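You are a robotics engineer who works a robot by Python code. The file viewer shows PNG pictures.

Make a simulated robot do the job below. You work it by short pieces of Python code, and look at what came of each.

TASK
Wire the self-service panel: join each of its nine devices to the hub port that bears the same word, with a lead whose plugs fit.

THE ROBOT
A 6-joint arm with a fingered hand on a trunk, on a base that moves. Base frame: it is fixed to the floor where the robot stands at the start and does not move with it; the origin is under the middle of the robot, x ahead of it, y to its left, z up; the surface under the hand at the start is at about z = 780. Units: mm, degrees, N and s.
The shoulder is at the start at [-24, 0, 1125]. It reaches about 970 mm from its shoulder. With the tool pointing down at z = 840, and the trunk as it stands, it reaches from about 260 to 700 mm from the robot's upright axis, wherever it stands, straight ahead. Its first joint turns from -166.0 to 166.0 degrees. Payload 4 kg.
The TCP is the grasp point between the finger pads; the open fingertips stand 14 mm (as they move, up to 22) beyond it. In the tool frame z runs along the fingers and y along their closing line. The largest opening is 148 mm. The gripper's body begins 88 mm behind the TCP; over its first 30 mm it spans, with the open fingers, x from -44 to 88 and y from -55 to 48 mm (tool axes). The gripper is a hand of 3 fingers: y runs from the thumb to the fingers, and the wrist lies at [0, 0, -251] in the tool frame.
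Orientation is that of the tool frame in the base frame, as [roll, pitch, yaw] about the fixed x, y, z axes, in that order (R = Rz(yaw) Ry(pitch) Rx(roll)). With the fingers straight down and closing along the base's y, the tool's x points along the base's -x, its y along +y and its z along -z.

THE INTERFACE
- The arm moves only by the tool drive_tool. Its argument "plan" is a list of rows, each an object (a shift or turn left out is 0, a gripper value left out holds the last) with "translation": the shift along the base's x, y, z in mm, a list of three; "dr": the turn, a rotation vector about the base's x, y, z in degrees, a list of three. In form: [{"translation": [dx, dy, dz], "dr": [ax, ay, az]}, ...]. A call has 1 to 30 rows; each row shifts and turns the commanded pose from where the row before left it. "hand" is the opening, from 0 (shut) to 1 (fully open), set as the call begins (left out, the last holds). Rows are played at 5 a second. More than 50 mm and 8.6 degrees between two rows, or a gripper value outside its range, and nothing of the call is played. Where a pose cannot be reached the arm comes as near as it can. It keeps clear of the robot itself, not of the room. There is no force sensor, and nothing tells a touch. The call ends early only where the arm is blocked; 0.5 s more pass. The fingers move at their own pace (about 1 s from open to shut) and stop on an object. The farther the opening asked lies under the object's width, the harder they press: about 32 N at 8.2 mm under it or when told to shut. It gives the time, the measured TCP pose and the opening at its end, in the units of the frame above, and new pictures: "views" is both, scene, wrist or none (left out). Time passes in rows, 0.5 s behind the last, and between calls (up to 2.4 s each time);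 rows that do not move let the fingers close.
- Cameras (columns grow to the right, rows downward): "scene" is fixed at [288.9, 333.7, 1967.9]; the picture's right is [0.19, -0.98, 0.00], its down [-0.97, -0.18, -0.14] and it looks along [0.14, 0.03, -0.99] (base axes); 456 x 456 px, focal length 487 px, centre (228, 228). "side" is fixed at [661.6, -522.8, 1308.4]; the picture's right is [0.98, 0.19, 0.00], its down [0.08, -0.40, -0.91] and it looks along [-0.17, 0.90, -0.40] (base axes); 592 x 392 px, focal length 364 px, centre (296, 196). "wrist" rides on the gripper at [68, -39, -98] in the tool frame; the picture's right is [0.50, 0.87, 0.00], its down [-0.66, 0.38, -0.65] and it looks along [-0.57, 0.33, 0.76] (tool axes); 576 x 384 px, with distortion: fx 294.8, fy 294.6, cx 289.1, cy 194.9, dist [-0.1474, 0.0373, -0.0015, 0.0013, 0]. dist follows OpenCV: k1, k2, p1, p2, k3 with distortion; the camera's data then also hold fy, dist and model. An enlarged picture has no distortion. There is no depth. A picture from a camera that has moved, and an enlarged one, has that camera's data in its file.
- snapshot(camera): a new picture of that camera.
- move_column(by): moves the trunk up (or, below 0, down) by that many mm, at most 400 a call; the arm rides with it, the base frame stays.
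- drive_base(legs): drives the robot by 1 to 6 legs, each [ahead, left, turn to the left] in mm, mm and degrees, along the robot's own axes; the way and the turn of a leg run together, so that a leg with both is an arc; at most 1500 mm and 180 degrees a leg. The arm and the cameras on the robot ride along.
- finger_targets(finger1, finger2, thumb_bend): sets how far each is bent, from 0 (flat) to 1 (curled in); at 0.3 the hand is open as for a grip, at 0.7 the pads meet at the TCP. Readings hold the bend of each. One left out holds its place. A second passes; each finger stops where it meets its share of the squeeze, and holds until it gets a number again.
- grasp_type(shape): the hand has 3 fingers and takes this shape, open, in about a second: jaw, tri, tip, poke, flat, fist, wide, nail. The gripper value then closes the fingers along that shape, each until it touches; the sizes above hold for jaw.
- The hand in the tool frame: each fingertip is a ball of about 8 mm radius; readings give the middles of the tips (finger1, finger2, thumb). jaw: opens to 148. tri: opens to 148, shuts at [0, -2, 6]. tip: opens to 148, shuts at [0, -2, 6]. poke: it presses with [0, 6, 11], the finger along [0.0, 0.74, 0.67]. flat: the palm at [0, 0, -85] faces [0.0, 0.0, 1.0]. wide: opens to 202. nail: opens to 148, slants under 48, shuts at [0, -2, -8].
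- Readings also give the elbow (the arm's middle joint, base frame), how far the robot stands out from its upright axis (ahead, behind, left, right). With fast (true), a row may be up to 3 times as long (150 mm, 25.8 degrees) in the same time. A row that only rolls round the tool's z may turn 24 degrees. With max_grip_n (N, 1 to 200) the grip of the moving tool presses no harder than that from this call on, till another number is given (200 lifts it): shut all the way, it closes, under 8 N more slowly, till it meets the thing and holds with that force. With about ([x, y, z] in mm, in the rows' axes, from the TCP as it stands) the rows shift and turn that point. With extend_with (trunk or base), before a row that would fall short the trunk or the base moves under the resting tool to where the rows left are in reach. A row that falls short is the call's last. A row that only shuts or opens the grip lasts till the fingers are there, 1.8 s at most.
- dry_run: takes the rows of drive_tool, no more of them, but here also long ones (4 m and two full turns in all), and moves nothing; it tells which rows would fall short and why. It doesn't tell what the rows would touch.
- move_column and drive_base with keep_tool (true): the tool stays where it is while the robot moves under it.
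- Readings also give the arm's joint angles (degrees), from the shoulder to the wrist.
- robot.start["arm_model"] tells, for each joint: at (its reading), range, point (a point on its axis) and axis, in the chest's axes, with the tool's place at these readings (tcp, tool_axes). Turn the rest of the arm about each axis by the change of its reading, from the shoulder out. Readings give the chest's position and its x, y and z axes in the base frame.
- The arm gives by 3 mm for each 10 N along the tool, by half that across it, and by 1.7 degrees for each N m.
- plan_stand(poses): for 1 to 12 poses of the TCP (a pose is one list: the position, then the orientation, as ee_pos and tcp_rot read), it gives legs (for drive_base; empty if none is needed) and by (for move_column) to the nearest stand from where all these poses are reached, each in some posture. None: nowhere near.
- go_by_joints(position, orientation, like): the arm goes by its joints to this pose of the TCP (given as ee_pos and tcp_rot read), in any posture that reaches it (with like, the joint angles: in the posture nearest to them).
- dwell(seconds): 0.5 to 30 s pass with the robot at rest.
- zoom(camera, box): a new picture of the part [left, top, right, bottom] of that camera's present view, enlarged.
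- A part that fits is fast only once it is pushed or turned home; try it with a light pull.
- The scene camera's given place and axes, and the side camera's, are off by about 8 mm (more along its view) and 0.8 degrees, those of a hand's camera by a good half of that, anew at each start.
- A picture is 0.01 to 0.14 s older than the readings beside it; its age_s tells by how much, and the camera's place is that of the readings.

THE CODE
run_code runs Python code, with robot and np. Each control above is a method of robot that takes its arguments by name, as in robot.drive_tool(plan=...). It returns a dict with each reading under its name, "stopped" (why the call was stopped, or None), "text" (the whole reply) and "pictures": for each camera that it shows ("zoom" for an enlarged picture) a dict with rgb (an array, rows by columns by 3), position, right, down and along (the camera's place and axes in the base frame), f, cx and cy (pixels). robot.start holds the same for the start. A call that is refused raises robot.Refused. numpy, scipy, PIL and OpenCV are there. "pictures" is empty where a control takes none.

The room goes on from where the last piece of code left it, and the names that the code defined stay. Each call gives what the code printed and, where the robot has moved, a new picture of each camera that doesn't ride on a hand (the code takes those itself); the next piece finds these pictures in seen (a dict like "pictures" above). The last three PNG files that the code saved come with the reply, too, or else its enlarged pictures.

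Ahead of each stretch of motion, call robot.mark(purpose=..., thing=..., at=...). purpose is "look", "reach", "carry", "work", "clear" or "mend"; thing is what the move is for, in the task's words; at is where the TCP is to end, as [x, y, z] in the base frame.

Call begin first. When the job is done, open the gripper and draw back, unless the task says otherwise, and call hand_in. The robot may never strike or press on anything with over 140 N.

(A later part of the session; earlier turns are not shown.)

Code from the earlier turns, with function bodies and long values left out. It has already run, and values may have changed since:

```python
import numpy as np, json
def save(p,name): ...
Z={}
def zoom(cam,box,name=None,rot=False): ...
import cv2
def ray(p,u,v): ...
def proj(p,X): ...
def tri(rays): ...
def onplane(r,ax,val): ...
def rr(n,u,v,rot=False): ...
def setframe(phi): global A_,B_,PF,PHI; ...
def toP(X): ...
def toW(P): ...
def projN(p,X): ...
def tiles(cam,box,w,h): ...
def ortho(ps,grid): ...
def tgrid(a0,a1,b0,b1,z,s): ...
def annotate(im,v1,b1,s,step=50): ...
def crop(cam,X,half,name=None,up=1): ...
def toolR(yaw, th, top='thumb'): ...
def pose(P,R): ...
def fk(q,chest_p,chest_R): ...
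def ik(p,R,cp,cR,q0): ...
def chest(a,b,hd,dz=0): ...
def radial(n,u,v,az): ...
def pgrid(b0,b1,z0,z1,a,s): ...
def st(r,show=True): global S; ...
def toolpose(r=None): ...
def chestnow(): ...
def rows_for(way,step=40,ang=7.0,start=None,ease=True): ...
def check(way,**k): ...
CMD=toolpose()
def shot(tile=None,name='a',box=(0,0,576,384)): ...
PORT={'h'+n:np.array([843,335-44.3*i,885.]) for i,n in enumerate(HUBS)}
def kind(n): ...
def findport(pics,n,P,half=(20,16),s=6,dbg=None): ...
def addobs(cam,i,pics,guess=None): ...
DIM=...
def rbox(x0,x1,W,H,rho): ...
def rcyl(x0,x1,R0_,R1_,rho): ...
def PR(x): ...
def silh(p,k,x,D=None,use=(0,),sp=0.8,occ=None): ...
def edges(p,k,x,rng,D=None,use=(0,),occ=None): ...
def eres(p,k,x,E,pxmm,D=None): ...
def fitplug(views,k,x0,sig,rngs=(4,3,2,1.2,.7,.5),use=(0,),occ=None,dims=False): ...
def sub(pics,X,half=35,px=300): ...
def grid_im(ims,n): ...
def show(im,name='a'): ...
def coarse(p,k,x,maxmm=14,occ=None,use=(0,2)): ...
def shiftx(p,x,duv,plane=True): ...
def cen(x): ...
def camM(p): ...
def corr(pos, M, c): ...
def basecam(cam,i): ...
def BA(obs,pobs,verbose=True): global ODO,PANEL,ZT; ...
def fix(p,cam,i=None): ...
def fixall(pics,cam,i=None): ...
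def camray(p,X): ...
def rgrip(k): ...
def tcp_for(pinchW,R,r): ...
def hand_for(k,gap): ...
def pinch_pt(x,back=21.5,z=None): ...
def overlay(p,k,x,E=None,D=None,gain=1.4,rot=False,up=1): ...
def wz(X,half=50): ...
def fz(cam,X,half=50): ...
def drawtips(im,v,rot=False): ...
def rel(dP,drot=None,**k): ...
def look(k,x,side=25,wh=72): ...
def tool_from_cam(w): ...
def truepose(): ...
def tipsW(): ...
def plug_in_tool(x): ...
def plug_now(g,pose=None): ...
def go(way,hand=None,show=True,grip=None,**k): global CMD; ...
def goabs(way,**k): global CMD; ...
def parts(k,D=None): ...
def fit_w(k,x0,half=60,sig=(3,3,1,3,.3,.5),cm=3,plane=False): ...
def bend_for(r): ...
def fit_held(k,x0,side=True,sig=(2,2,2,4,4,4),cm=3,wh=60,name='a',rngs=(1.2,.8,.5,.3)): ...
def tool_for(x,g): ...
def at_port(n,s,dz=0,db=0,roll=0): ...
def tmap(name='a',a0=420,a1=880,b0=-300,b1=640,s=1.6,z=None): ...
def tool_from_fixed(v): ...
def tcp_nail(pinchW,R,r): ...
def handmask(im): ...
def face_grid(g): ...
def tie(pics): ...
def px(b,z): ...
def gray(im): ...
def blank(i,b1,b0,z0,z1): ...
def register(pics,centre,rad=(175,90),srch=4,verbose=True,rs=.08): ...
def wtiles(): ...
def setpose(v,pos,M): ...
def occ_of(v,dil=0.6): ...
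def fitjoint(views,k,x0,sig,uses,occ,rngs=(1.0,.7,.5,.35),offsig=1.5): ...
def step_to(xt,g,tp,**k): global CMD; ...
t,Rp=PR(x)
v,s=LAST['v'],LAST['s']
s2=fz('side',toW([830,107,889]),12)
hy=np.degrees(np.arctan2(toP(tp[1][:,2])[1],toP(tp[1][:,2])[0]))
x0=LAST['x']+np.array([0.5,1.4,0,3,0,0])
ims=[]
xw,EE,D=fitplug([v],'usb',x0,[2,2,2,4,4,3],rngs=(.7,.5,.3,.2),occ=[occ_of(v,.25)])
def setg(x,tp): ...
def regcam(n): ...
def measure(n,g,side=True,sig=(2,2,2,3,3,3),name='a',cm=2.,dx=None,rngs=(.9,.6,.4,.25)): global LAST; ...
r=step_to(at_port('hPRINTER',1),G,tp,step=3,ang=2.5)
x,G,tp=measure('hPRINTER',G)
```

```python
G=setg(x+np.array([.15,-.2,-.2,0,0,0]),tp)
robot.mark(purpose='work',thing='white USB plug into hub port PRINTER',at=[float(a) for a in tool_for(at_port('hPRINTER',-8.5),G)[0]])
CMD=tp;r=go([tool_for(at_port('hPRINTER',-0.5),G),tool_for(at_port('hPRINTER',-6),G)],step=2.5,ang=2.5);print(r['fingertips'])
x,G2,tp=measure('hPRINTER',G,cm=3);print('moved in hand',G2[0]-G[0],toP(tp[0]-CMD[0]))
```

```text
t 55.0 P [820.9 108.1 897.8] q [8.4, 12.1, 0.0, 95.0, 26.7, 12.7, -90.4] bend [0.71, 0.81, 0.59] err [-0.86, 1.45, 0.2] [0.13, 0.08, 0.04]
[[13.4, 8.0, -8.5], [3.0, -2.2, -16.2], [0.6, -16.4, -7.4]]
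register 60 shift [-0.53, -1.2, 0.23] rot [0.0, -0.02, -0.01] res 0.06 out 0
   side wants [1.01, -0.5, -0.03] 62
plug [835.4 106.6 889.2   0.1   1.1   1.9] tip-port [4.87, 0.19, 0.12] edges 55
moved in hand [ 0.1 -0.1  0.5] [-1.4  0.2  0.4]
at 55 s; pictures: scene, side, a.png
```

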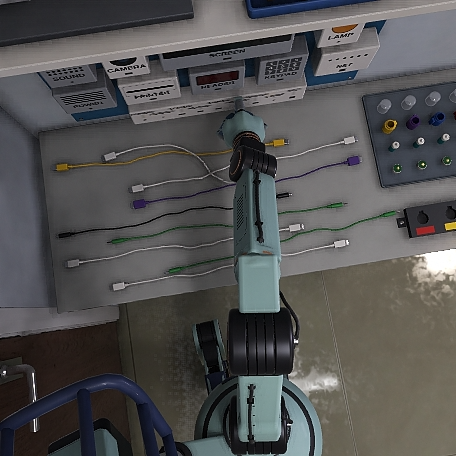

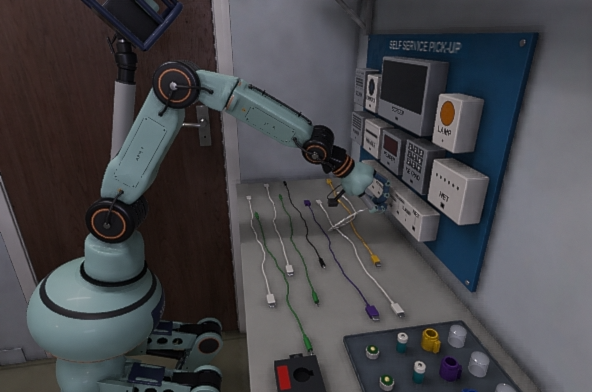

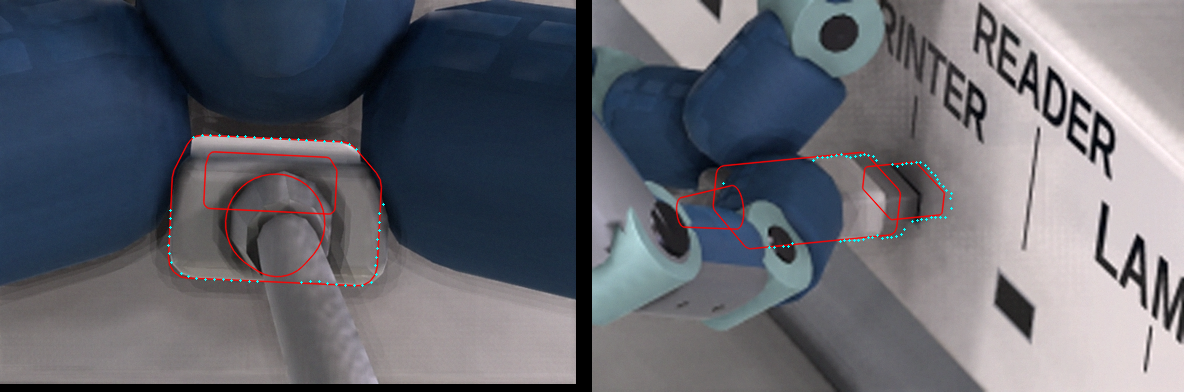

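```python
def gapview(n,x=None,half=11,name='a'):
    s=fz('side',toW(PORT[n]+np.array([-8,0,0])),half);im=np.clip(cv2.resize(s['rgb'],None,fx=1.3,fy=1.3,interpolation=cv2.INTER_CUBIC)*1.9,0,255).astype(np.uint8)
    k=kind(n);xx=at_port(n,-DIM[k]['tl']);im2=overlay(s,k,xx,gain=1.9,up=1.3)
    if name: show(grid_im([im,im2],2),name)
    return s
s=gapview('hPRINTER')
```

```text
at 55 s; pictures: a.png
```

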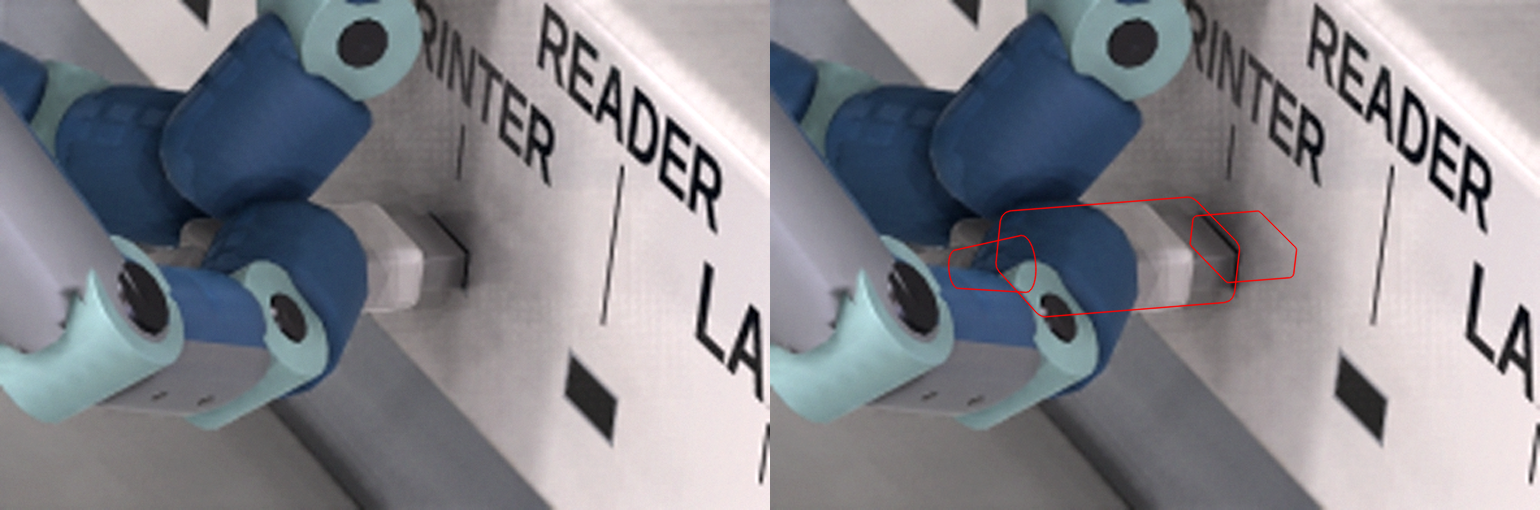

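```python
r=rel([7,0,0],step=2.5);print(r['fingertips'])
s=gapview('hPRINTER');pos,M,tp=regcam('hPRINTER');print(toP(tp[0]-CMD[0]))
v=setpose(wz(toW(PORT['hPRINTER']-[20,0,0]),70),pos,M);show(overlay(v,'usb',at_port('hPRINTER',-8.5),rot=True,gain=2),'b')
```

```text
t 56.3 P [825.6 107.7 897.7] q [8.4, 13.1, 0.0, 93.5, 25.4, 13.1, -89.1] bend [0.71, 0.81, 0.59] err [-3.11, 1.04, 0.14] [0.16, 0.2, 0.04]
[[12.9, 9.9, -7.7], [2.8, -1.4, -15.1], [0.0, -15.8, -6.9]]
register 54 shift [1.73, -1.13, -0.85] rot [-0.19, -0.03, -0.06] res 0.058 out 1
[-1.4 -0.1 -0.4]
at 57 s; pictures: scene, side, a.png, b.png
```

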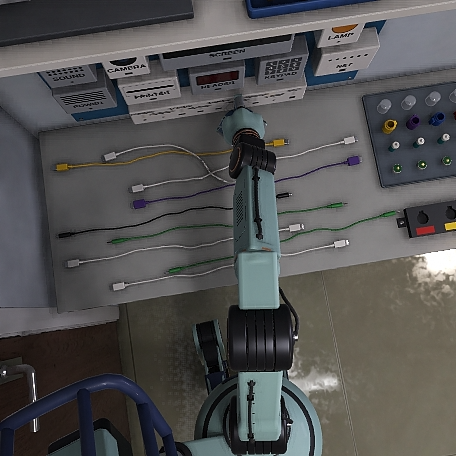

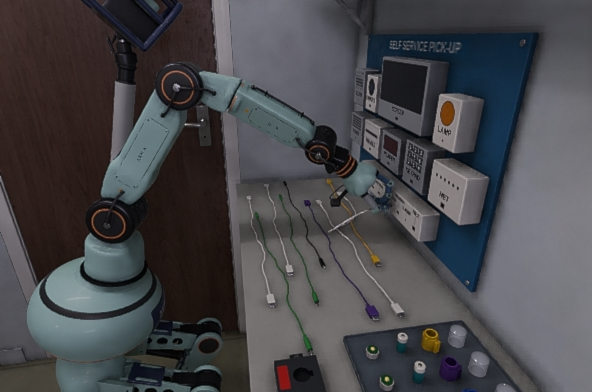

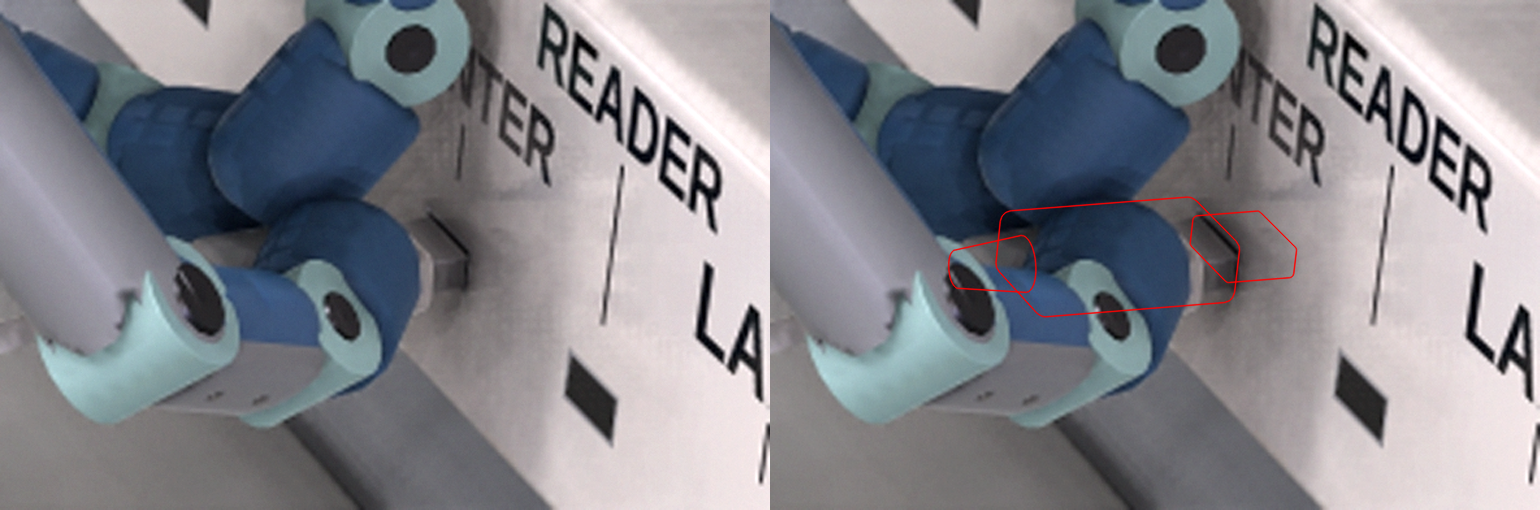

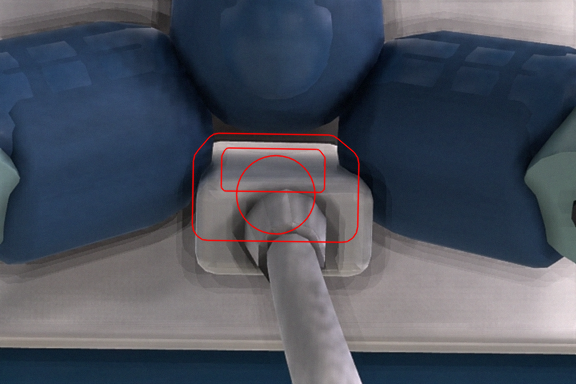

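```python
robot.mark(purpose='work',thing='white USB plug into hub port PRINTER',at=[float(a) for a in CMD[0]+toW([-20,0,-4])])
r=st(robot.drive_tool(plan=[dict(translation=[0,0,0])],max_grip_n=2));print(r['fingertips'])
r=rel([-20,0,-4],step=6);print(r['fingertips'])
s=gapview('hPRINTER',half=14);pos,M,tp=regcam('hPRINTER');print(toP(tp[0]-CMD[0]))
v=setpose(wz(toW(PORT['hPRINTER']-[20,0,0]),70),pos,M);show(overlay(v,'usb',at_port('hPRINTER',-8.5),rot=True,gain=2),'b')
```

```text
t 57.2 P [828.2 108.1 898.2] rot [152.3, 41.0, 159.7] q [8.3, 13.1, 0.0, 93.5, 25.6, 13.1, -89.2] bend [0.71, 0.79, 0.59] stopped None
[[14.0, 7.6, -8.0], [-0.5, 0.4, -12.3], [-0.3, -16.7, -8.1]]
t 58.7 P [808.  107.4 893.1] q [8.7, 10.8, 0.0, 98.0, 31.7, 11.2, -95.5] bend [0.72, 0.76, 0.6] err [-0.78, 0.71, -0.49] [0.17, 0.17, 0.05]
[[12.1, 7.0, -9.0], [-3.9, 2.6, -9.0], [-0.2, -14.1, -9.4]]
register 69 shift [0.96, -0.88, 0.23] rot [-0.06, -0.08, -0.01] res 0.056 out 1
[ 0.2 -0.3 -0.1]
at 59 s; pictures: scene, side, a.png, b.png
```

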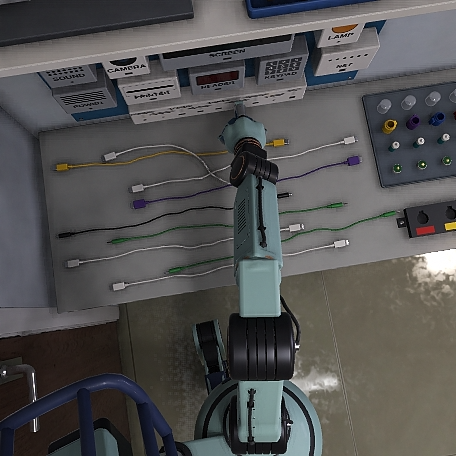

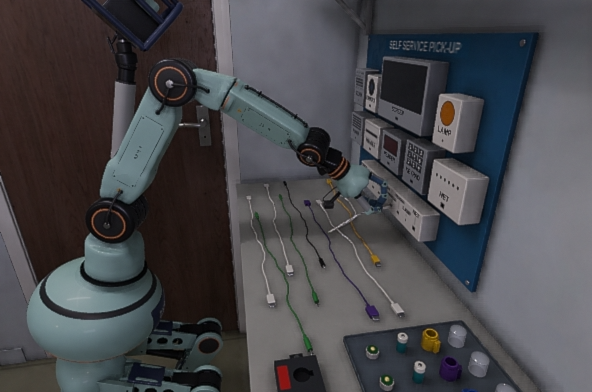

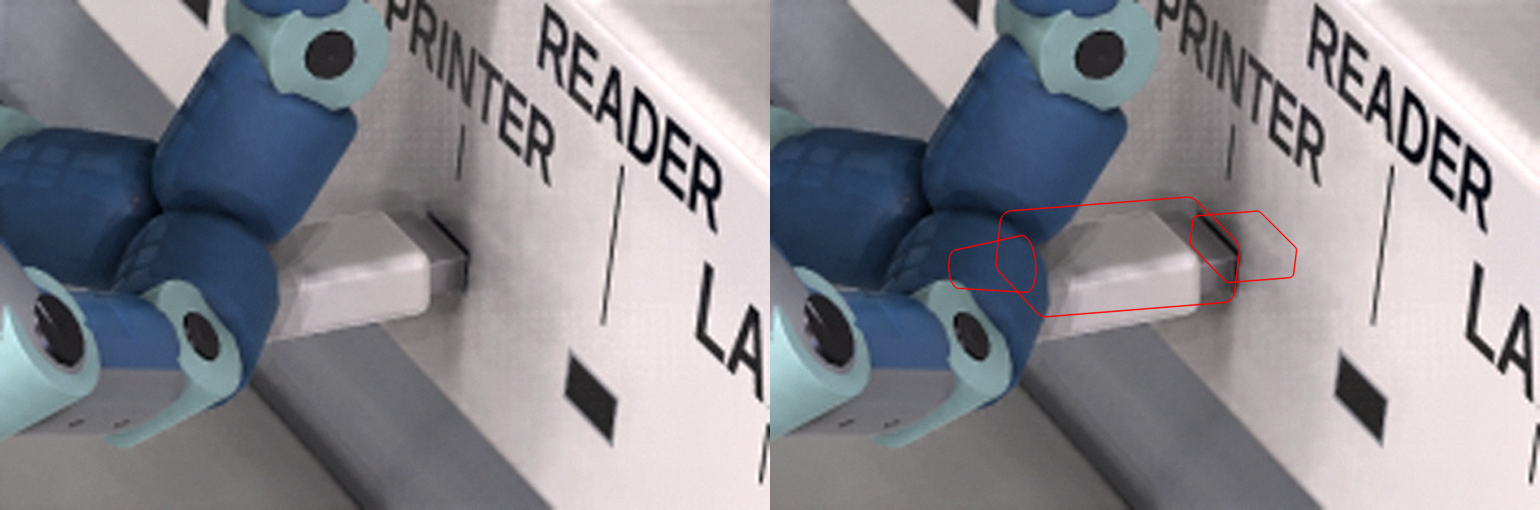

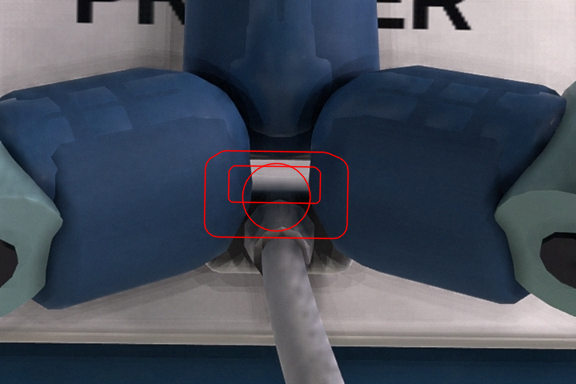

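```python
r=rel([-1,0,-3.5],step=6)
r=st(robot.drive_tool(plan=[dict(translation=[0,0,0])],hand=0,max_grip_n=16));print(r['fingertips'])
def peek(n,half=14,wh=70,reg=True):
    s=gapview(n,half=half);k=kind(n)
    if reg:
        pos,M,tp=regcam(n);print('tcp',toP(tp[0]),'minus command',np.round(toP(tp[0]-CMD[0]),2));v=setpose(wz(toW(PORT[n]-[20,0,0]),wh),pos,M)
    else: v=wz(toW(PORT[n]-[20,0,0]),wh);tp=None
    show(overlay(v,k,at_port(n,-DIM[k]['tl']),rot=True,gain=2),'b');return tp
tp=peek('hPRINTER')
```

```text
t 59.7 P [806.8 108.1 890.4] q [8.7, 10.8, 0.0, 98.6, 33.3, 10.8, -97.1] bend [0.74, 0.75, 0.64] err [-0.94, 1.39, 0.38] [0.16, 0.04, 0.11]
t 60.3 P [808.5 108.7 890.8] rot [152.3, 41.0, 159.6] q [8.7, 10.8, 0.0, 98.6, 33.2, 10.8, -97.1] bend [0.74, 0.75, 0.64] stopped None
[[6.8, 4.1, -8.5], [-4.4, 2.6, -8.2], [0.5, -6.4, -6.6]]
register 70 shift [0.61, -1.28, 0.13] rot [-0.02, -0.13, -0.0] res 0.056 out 0
tcp [807.3 106.4 890.3] minus command [-0.5 -0.2  0.3]
at 60 s; pictures: scene, side, a.png, b.png
```

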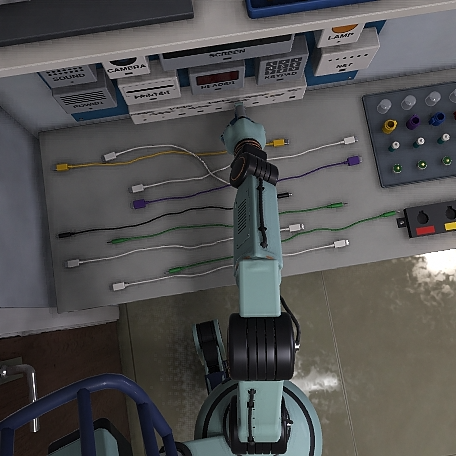

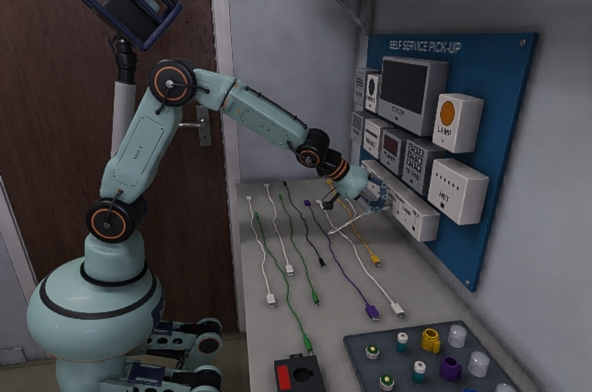

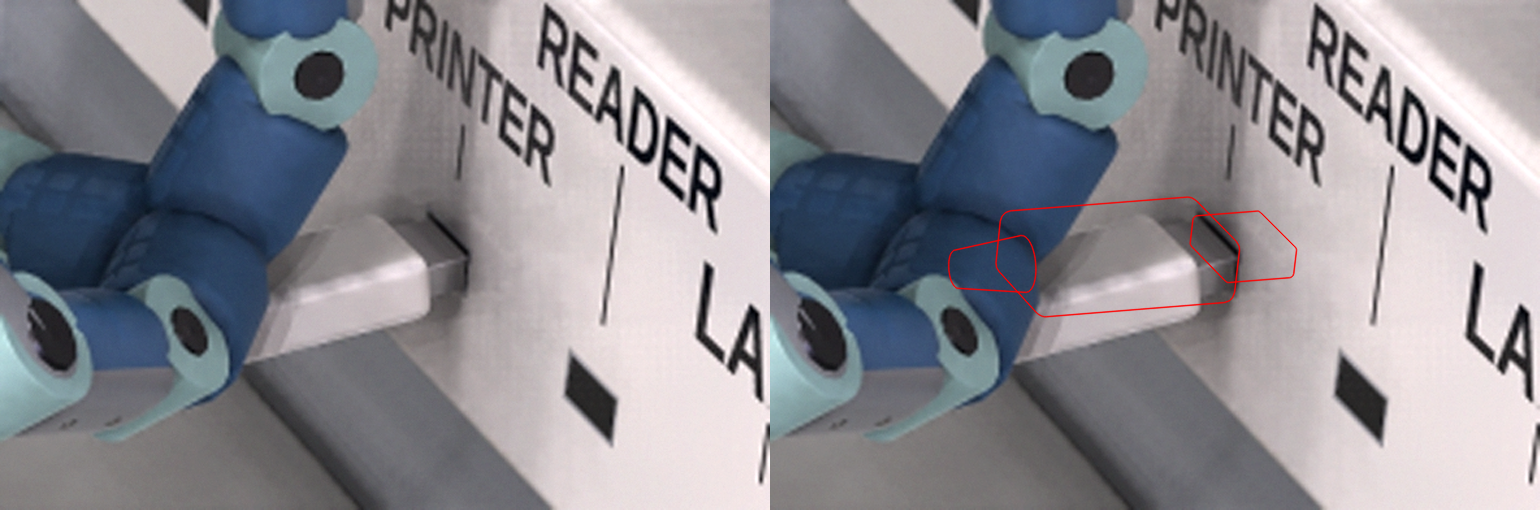

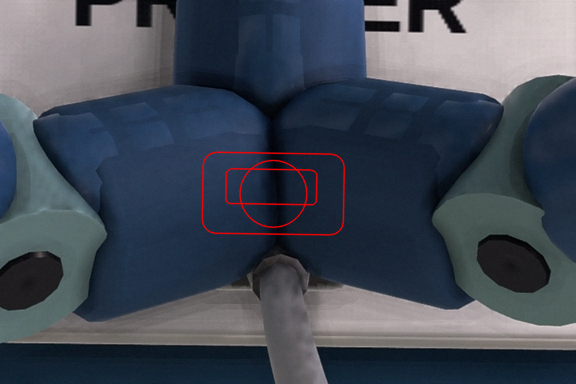

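```python
robot.mark(purpose='mend',thing='white USB plug in hub port PRINTER',at=[float(a) for a in CMD[0]+toW([-3,0,0])])
r=rel([-3,0,0],hand=0.125,step=6);print(r['fingertips'])
tp=peek('hPRINTER')
```

```text
t 61.0 P [804.8 106.2 890. ] q [8.8, 10.5, 0.0, 99.1, 34.3, 10.7, -98.2] bend [0.71, 0.72, 0.59] err [0.07, -0.47, -0.07] [0.24, 0.11, 0.09]
[[13.7, 8.0, -7.5], [-12.7, 8.0, -8.1], [0.3, -16.3, -7.8]]
register 63 shift [0.34, -0.31, 0.46] rot [0.01, -0.09, -0.11] res 0.047 out 0
tcp [805.2 105.7 890.4] minus command [ 0.4 -1.   0.4]
at 61 s; pictures: scene, side, a.png, b.png
```

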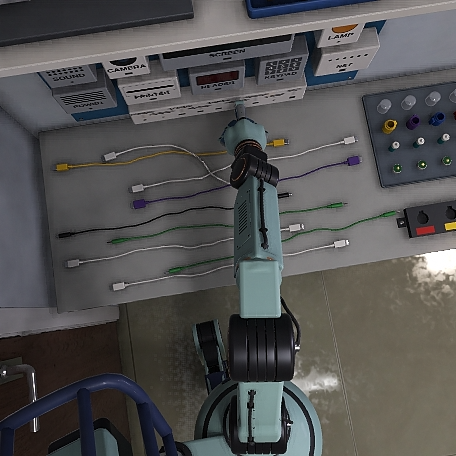

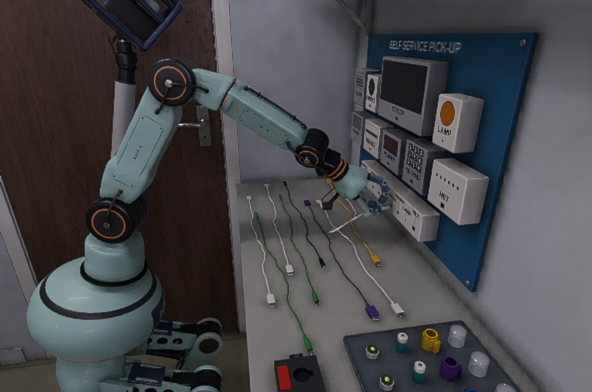

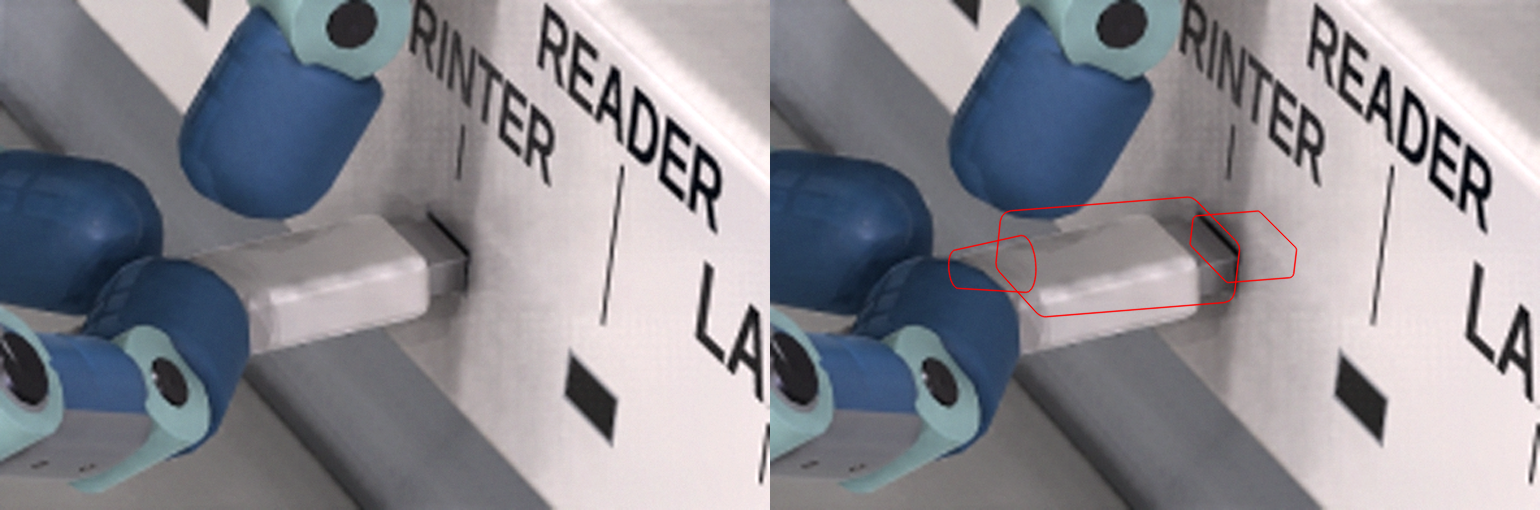

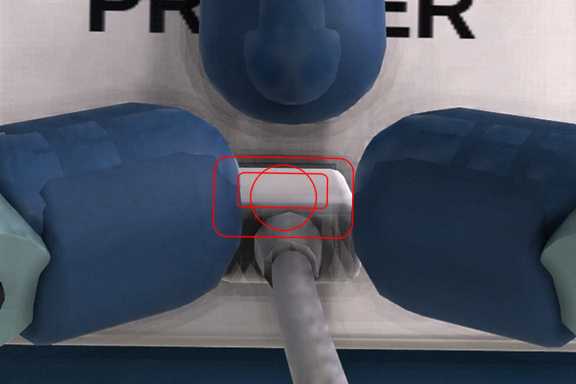

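```python
r=rel([-12,0,9],step=10)
r=st(robot.finger_targets(finger1=0.615,thumb_bend=0.61,finger2=0.86));print(r['fingertips'])
z=fz('side',truepose()[0]+toW([0,0,20]),35);Z['n3']=z;im2=drawtips(np.clip(z['rgb']*1.6,0,255).astype(np.uint8),z)
pos,M,tp=regcam('hPRINTER');v=setpose(wz(toW(PORT['hPRINTER']-[20,0,0]),100),pos,M)
show(grid_im([im2,overlay(v,'usb',at_port('hPRINTER',-8.5),rot=True,gain=2)],2));print(toP(np.array(S['fingertips'])@tp[1].T+tp[0]))
```

```text
t 61.8 P [790.5 107.2 898.3] q [9.0, 8.1, 0.0, 101.2, 34.5, 11.0, -98.5] bend [0.71, 0.71, 0.58] err [-2.31, 0.55, -0.79] [0.23, 0.08, -0.03]
t 63.1 P [791.6 107.4 900.1] rot [152.4, 40.9, 159.6] q [9.0, 8.2, 0.0, 101.2, 34.4, 11.0, -98.4] bend [0.68, 0.79, 0.62] stopped None
[[15.7, 8.5, 0.5], [1.4, -0.6, -10.0], [-0.2, -14.8, -3.8]]
register 93 shift [1.71, -0.64, 1.0] rot [-0.03, -0.01, -0.06] res 0.049 out 0
[[786.8 121.7 891.3]
 [783.9 107.  904.5]
 [784.4  93.7 896.4]]
at 63 s; pictures: scene, side, a.png
```

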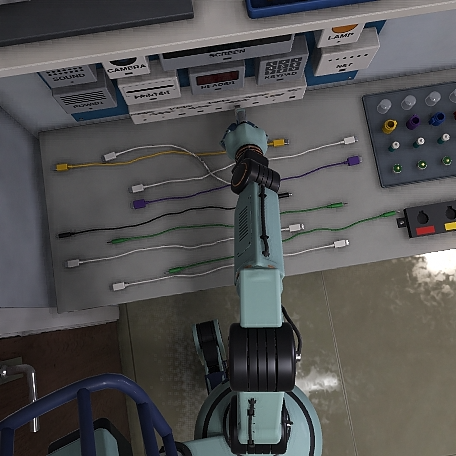

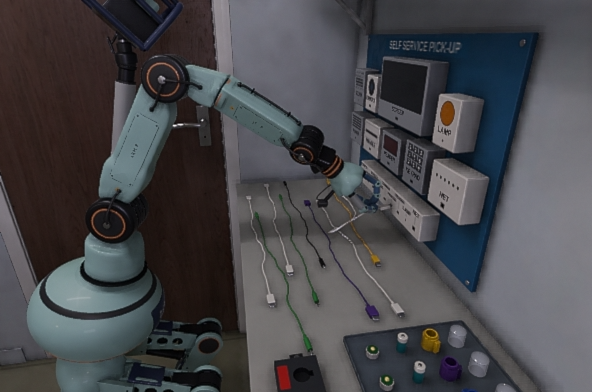

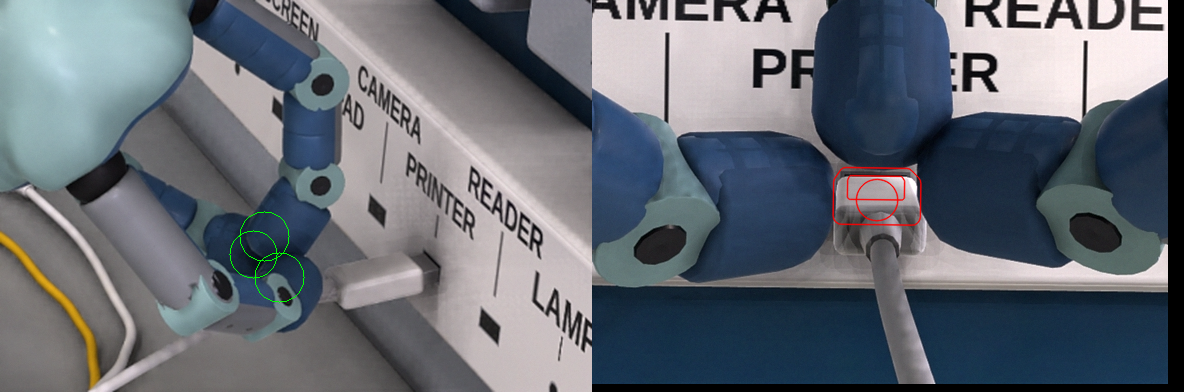

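```python
r=st(robot.dwell(seconds=0.5));print(r['fingertips'])
z=fz('side',truepose()[0]+toW([0,0,20]),35);Z['n3']=z;im2=drawtips(np.clip(z['rgb']*1.6,0,255).astype(np.uint8),z)
v=wz(toW(PORT['hPRINTER']-[20,0,0]),100)
show(grid_im([im2,overlay(v,'usb',at_port('hPRINTER',-8.5),rot=True,gain=2)],2));print(toP(np.array(S['fingertips'])@tp[1].T+tp[0]))
```

```text
t 63.6 P [791.7 107.4 900.1] rot [152.4, 40.9, 159.6] q [9.0, 8.2, 0.0, 101.2, 34.4, 11.0, -98.4] bend [0.63, 0.84, 0.62] stopped None
[[19.8, 11.2, 4.9], [9.9, -5.5, -16.9], [-0.2, -14.8, -3.8]]
[[788.7 125.9 886.6]
 [772.2 107.2 901.8]
 [784.4  93.7 896.4]]
at 64 s; pictures: scene, side, a.png
```

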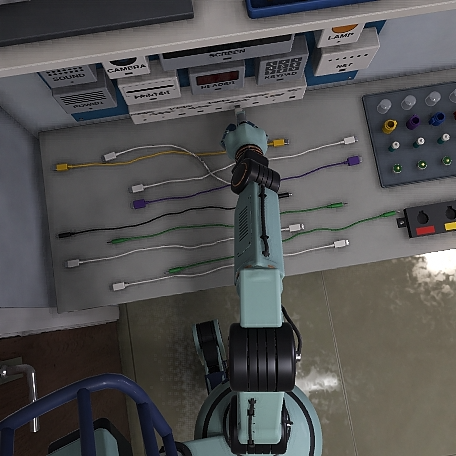

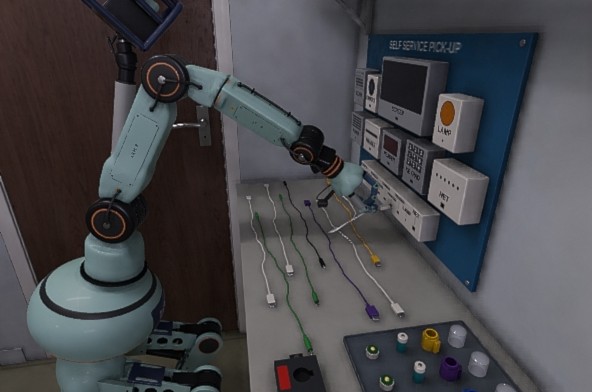

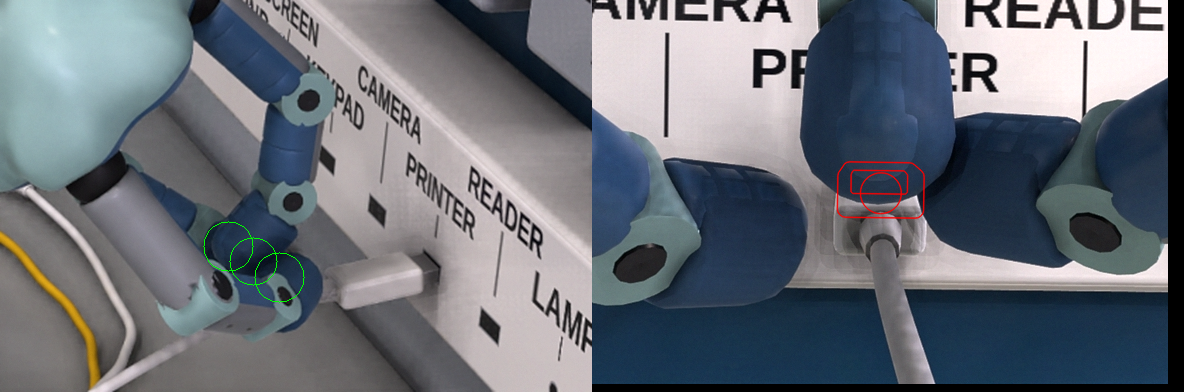

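```python
r=st(robot.finger_targets(thumb_bend=0.60,finger2=0.82));print(r['fingertips'])
z=fz('side',truepose()[0]+toW([0,0,20]),35);Z['n3']=z;im2=drawtips(np.clip(z['rgb']*1.6,0,255).astype(np.uint8),z)
v=wz(toW(PORT['hPRINTER']-[20,0,0]),100)
show(grid_im([im2,overlay(v,'usb',at_port('hPRINTER',-8.5),rot=True,gain=2)],2));print(toP(np.array(S['fingertips'])@tp[1].T+tp[0]))
```

```text
t 64.5 P [791.7 107.4 900.1] rot [152.4, 40.9, 159.6] q [9.0, 8.2, 0.0, 101.2, 34.4, 11.0, -98.4] bend [0.61, 0.82, 0.61] stopped None
[[21.3, 12.0, 6.1], [9.6, -5.2, -12.4], [-0.2, -16.2, -3.8]]
[[789.  127.3 885.1]
 [775.8 107.2 899.1]
 [783.9  92.5 895.9]]
at 65 s; pictures: scene, side, a.png
```

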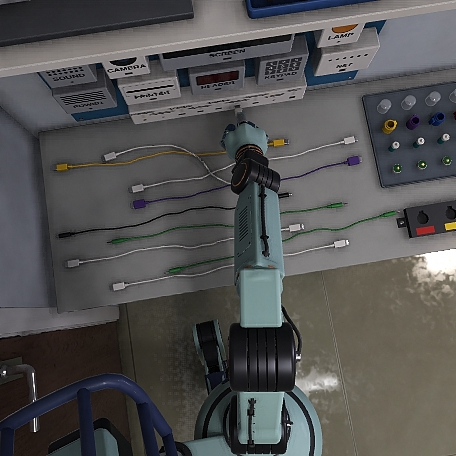

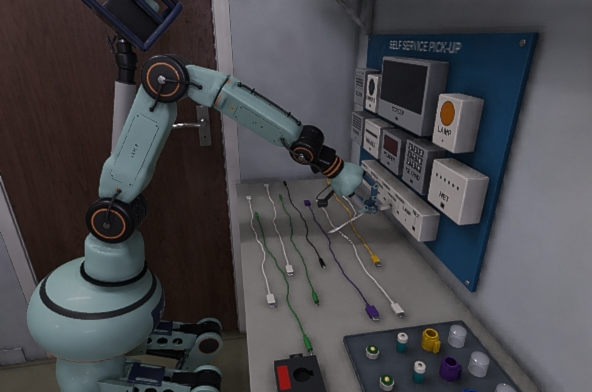

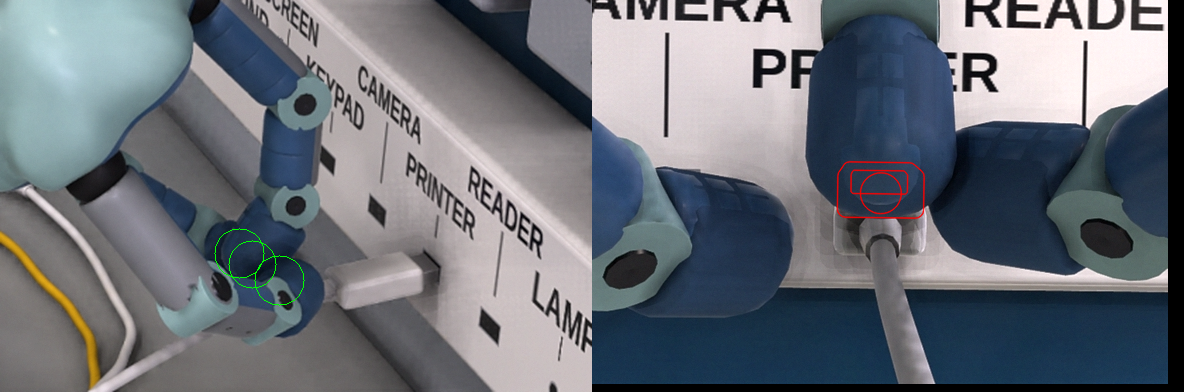

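```python
r=st(robot.finger_targets(thumb_bend=0.53));print(r['fingertips'])
r=st(robot.finger_targets(thumb_bend=0.612));print(r['fingertips'])
z=fz('side',truepose()[0]+toW([0,0,20]),35);Z['n3']=z;im2=drawtips(np.clip(z['rgb']*1.6,0,255).astype(np.uint8),z)
v=wz(toW(PORT['hPRINTER']-[20,0,0]),100)
show(grid_im([im2,overlay(v,'usb',at_port('hPRINTER',-8.5),rot=True,gain=2)],2));print(toP(np.array(S['fingertips'])@tp[1].T+tp[0]))
```

```text
t 65.4 P [791.7 107.4 900.1] rot [152.4, 40.9, 159.6] q [9.0, 8.2, 0.0, 101.2, 34.4, 11.0, -98.4] bend [0.61, 0.82, 0.54] stopped None
[[21.3, 12.0, 6.1], [9.5, -5.9, -11.9], [0.0, -28.9, -2.6]]
t 66.3 P [791.7 107.5 900.1] rot [152.4, 40.9, 159.6] q [9.0, 8.2, 0.0, 101.2, 34.4, 11.0, -98.4] bend [0.61, 0.82, 0.62] stopped None
[[21.3, 12.0, 6.1], [9.5, -5.9, -11.9], [0.3, -14.7, -3.2]]
[[789.  127.3 885.1]
 [776.  106.5 898.6]
 [784.6  94.  895.7]]
at 66 s; pictures: scene, side, a.png
```

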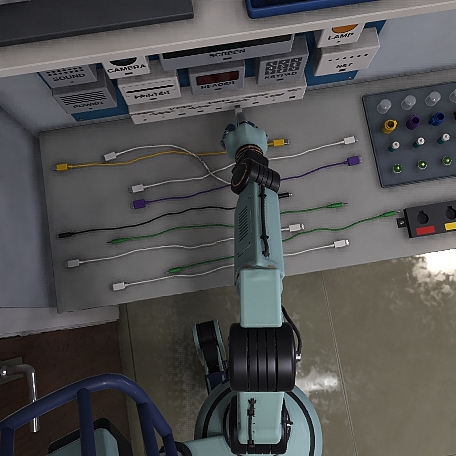

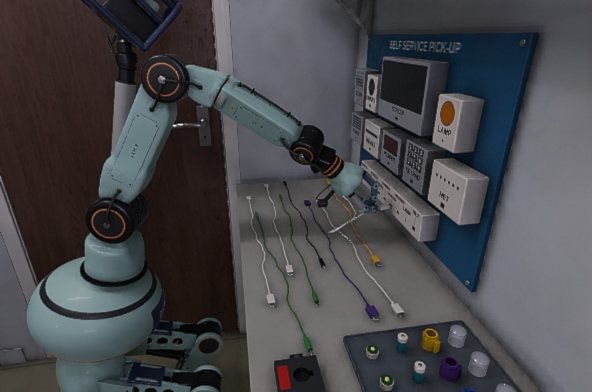

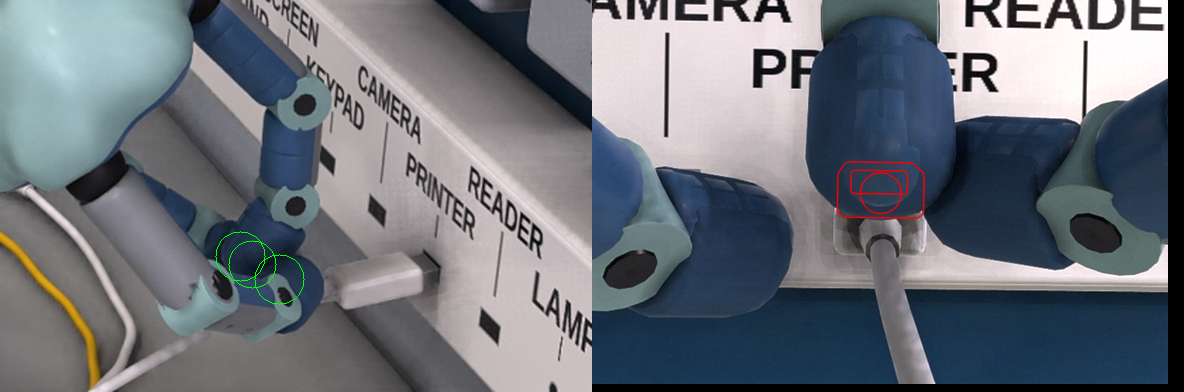

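```python
CMD=tp
Rpush=toolR(-0.15,50,'f2')
robot.mark(purpose='work',thing='white USB plug into hub port PRINTER',at=[float(a) for a in toW([805,105.8,886.8])])
r=go([(toW([797,106,892]),Rpush),(toW([804.5,105.8,886.8]),Rpush)],hand=0.068,grip=200,step=4);print(r['fingertips'],r['text'].split('shape')[1][:8])
tp=peek('hPRINTER')
```

```text
t 67.7 P [803.7 107.3 885.7] q [9.7, 10.5, 0.0, 100.7, 56.2, 10.0, -120.0] bend [0.72, 0.72, 0.6] err [-0.77, 1.52, -1.07] [-0.11, 0.32, -0.29]
[[11.6, 7.1, -7.6], [-10.9, 5.5, -8.1], [0.4, -13.0, -8.0]] : nail
b
register 70 shift [0.89, -1.82, 0.92] rot [0.03, 0.02, -0.02] res 0.046 out 1
tcp [804.6 105.5 886.6] minus command [ 0.1 -0.3 -0.2]
at 68 s; pictures: scene, side, a.png, b.png
```

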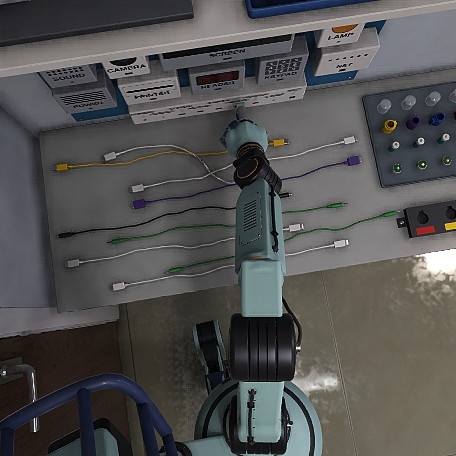

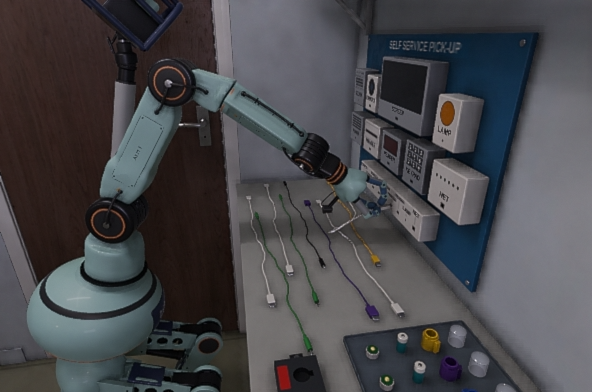

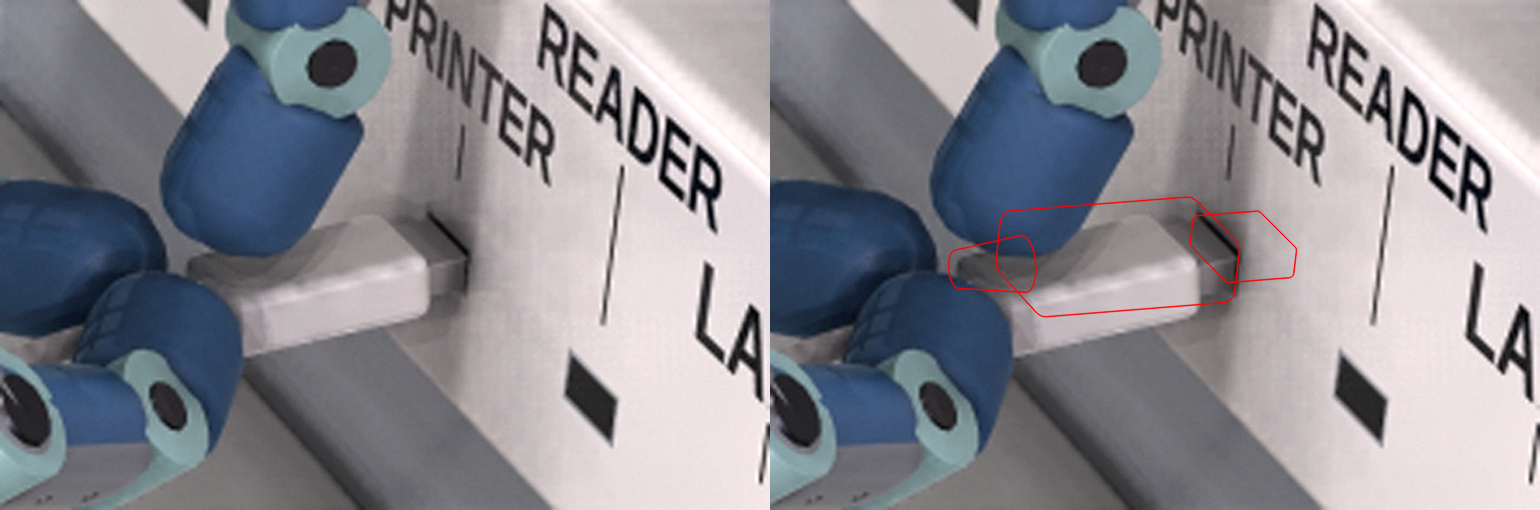

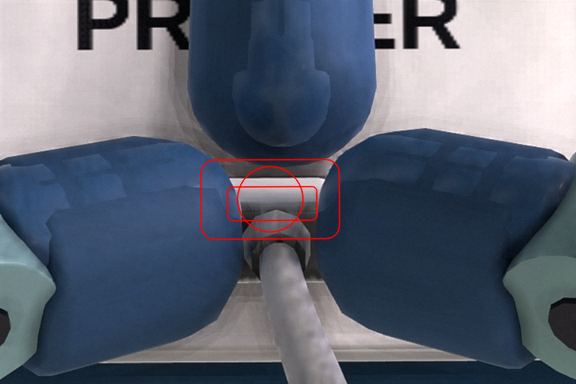

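```python
r=rel([7.5,0.3,3],step=2.5);print(r['fingertips'])
tp=peek('hPRINTER')
```

```text
t 69.2 P [809.2 106.8 890.4] q [9.5, 11.1, 0.0, 99.2, 51.1, 10.5, -114.7] bend [0.72, 0.75, 0.6] err [-2.78, 0.69, 0.58] [-0.04, 0.35, -0.31]
[[12.9, 8.2, -7.7], [-6.5, 4.0, -10.5], [0.1, -13.3, -7.6]]
register 70 shift [0.5, -0.84, 0.04] rot [-0.0, 0.01, -0.09] res 0.045 out 0
tcp [809.7 105.9 890.6] minus command [-2.3 -0.2  0.8]
at 70 s; pictures: scene, side, a.png, b.png
```

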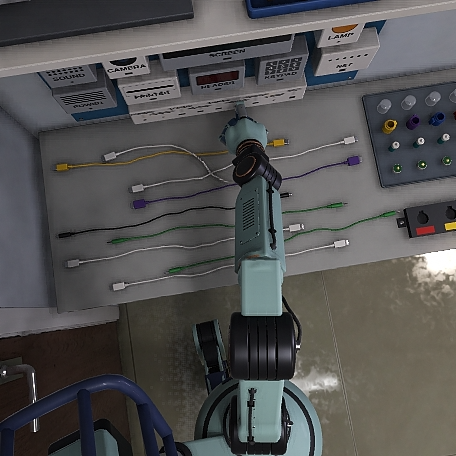

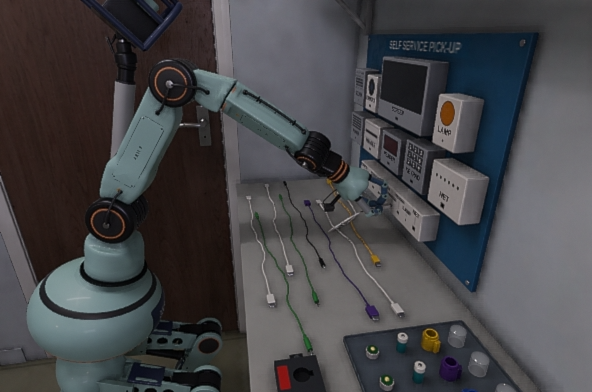

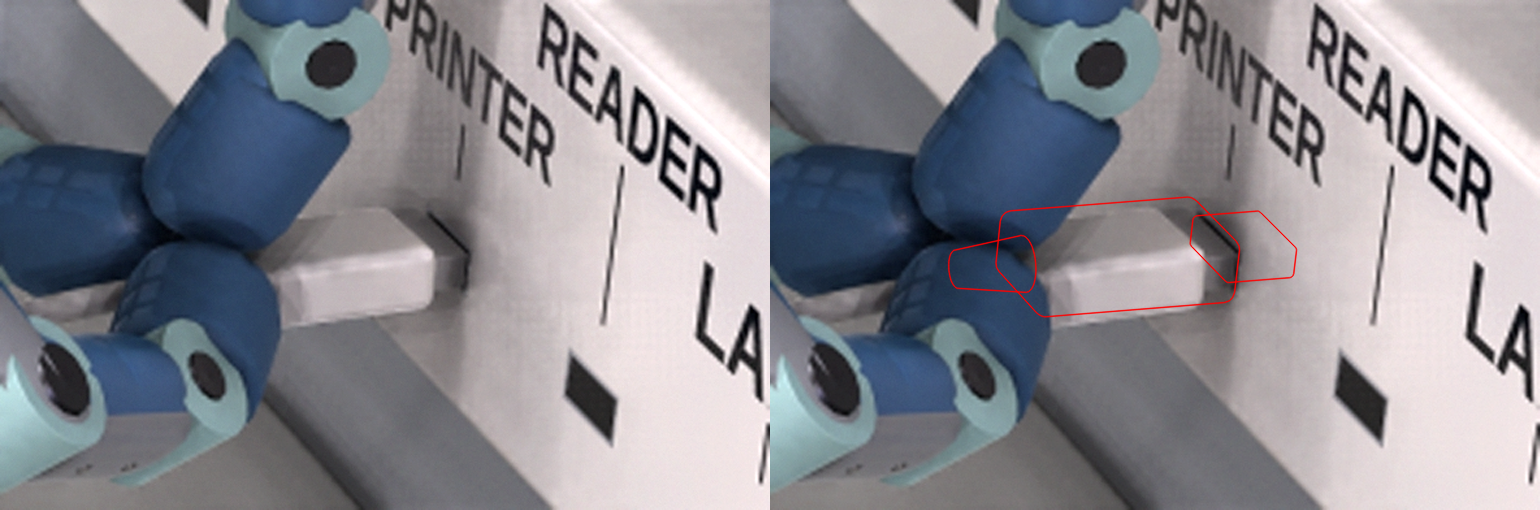

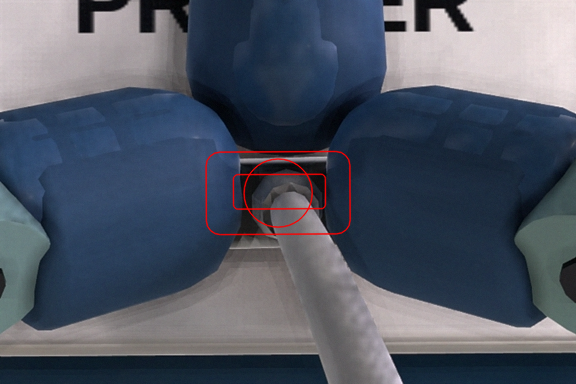

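```python
r=rel([4,0.3,0.3],step=2);print(r['fingertips'])
tp=peek('hPRINTER')
```

```text
t 70.5 P [809.6 106.5 892.5] q [9.6, 11.3, 0.0, 98.7, 49.5, 10.7, -113.1] bend [0.72, 0.75, 0.6] err [-6.36, 0.09, 2.4] [-0.06, 0.47, -0.32]
[[12.7, 6.5, -8.0], [-6.5, 4.0, -10.5], [-0.5, -13.9, -8.8]]
register 70 shift [1.48, -1.09, -0.97] rot [-0.04, -0.03, -0.04] res 0.058 out 0
tcp [811.1 105.3 891.6] minus command [-4.9 -1.1  1.5]
at 71 s; pictures: scene, side, a.png, b.png
```

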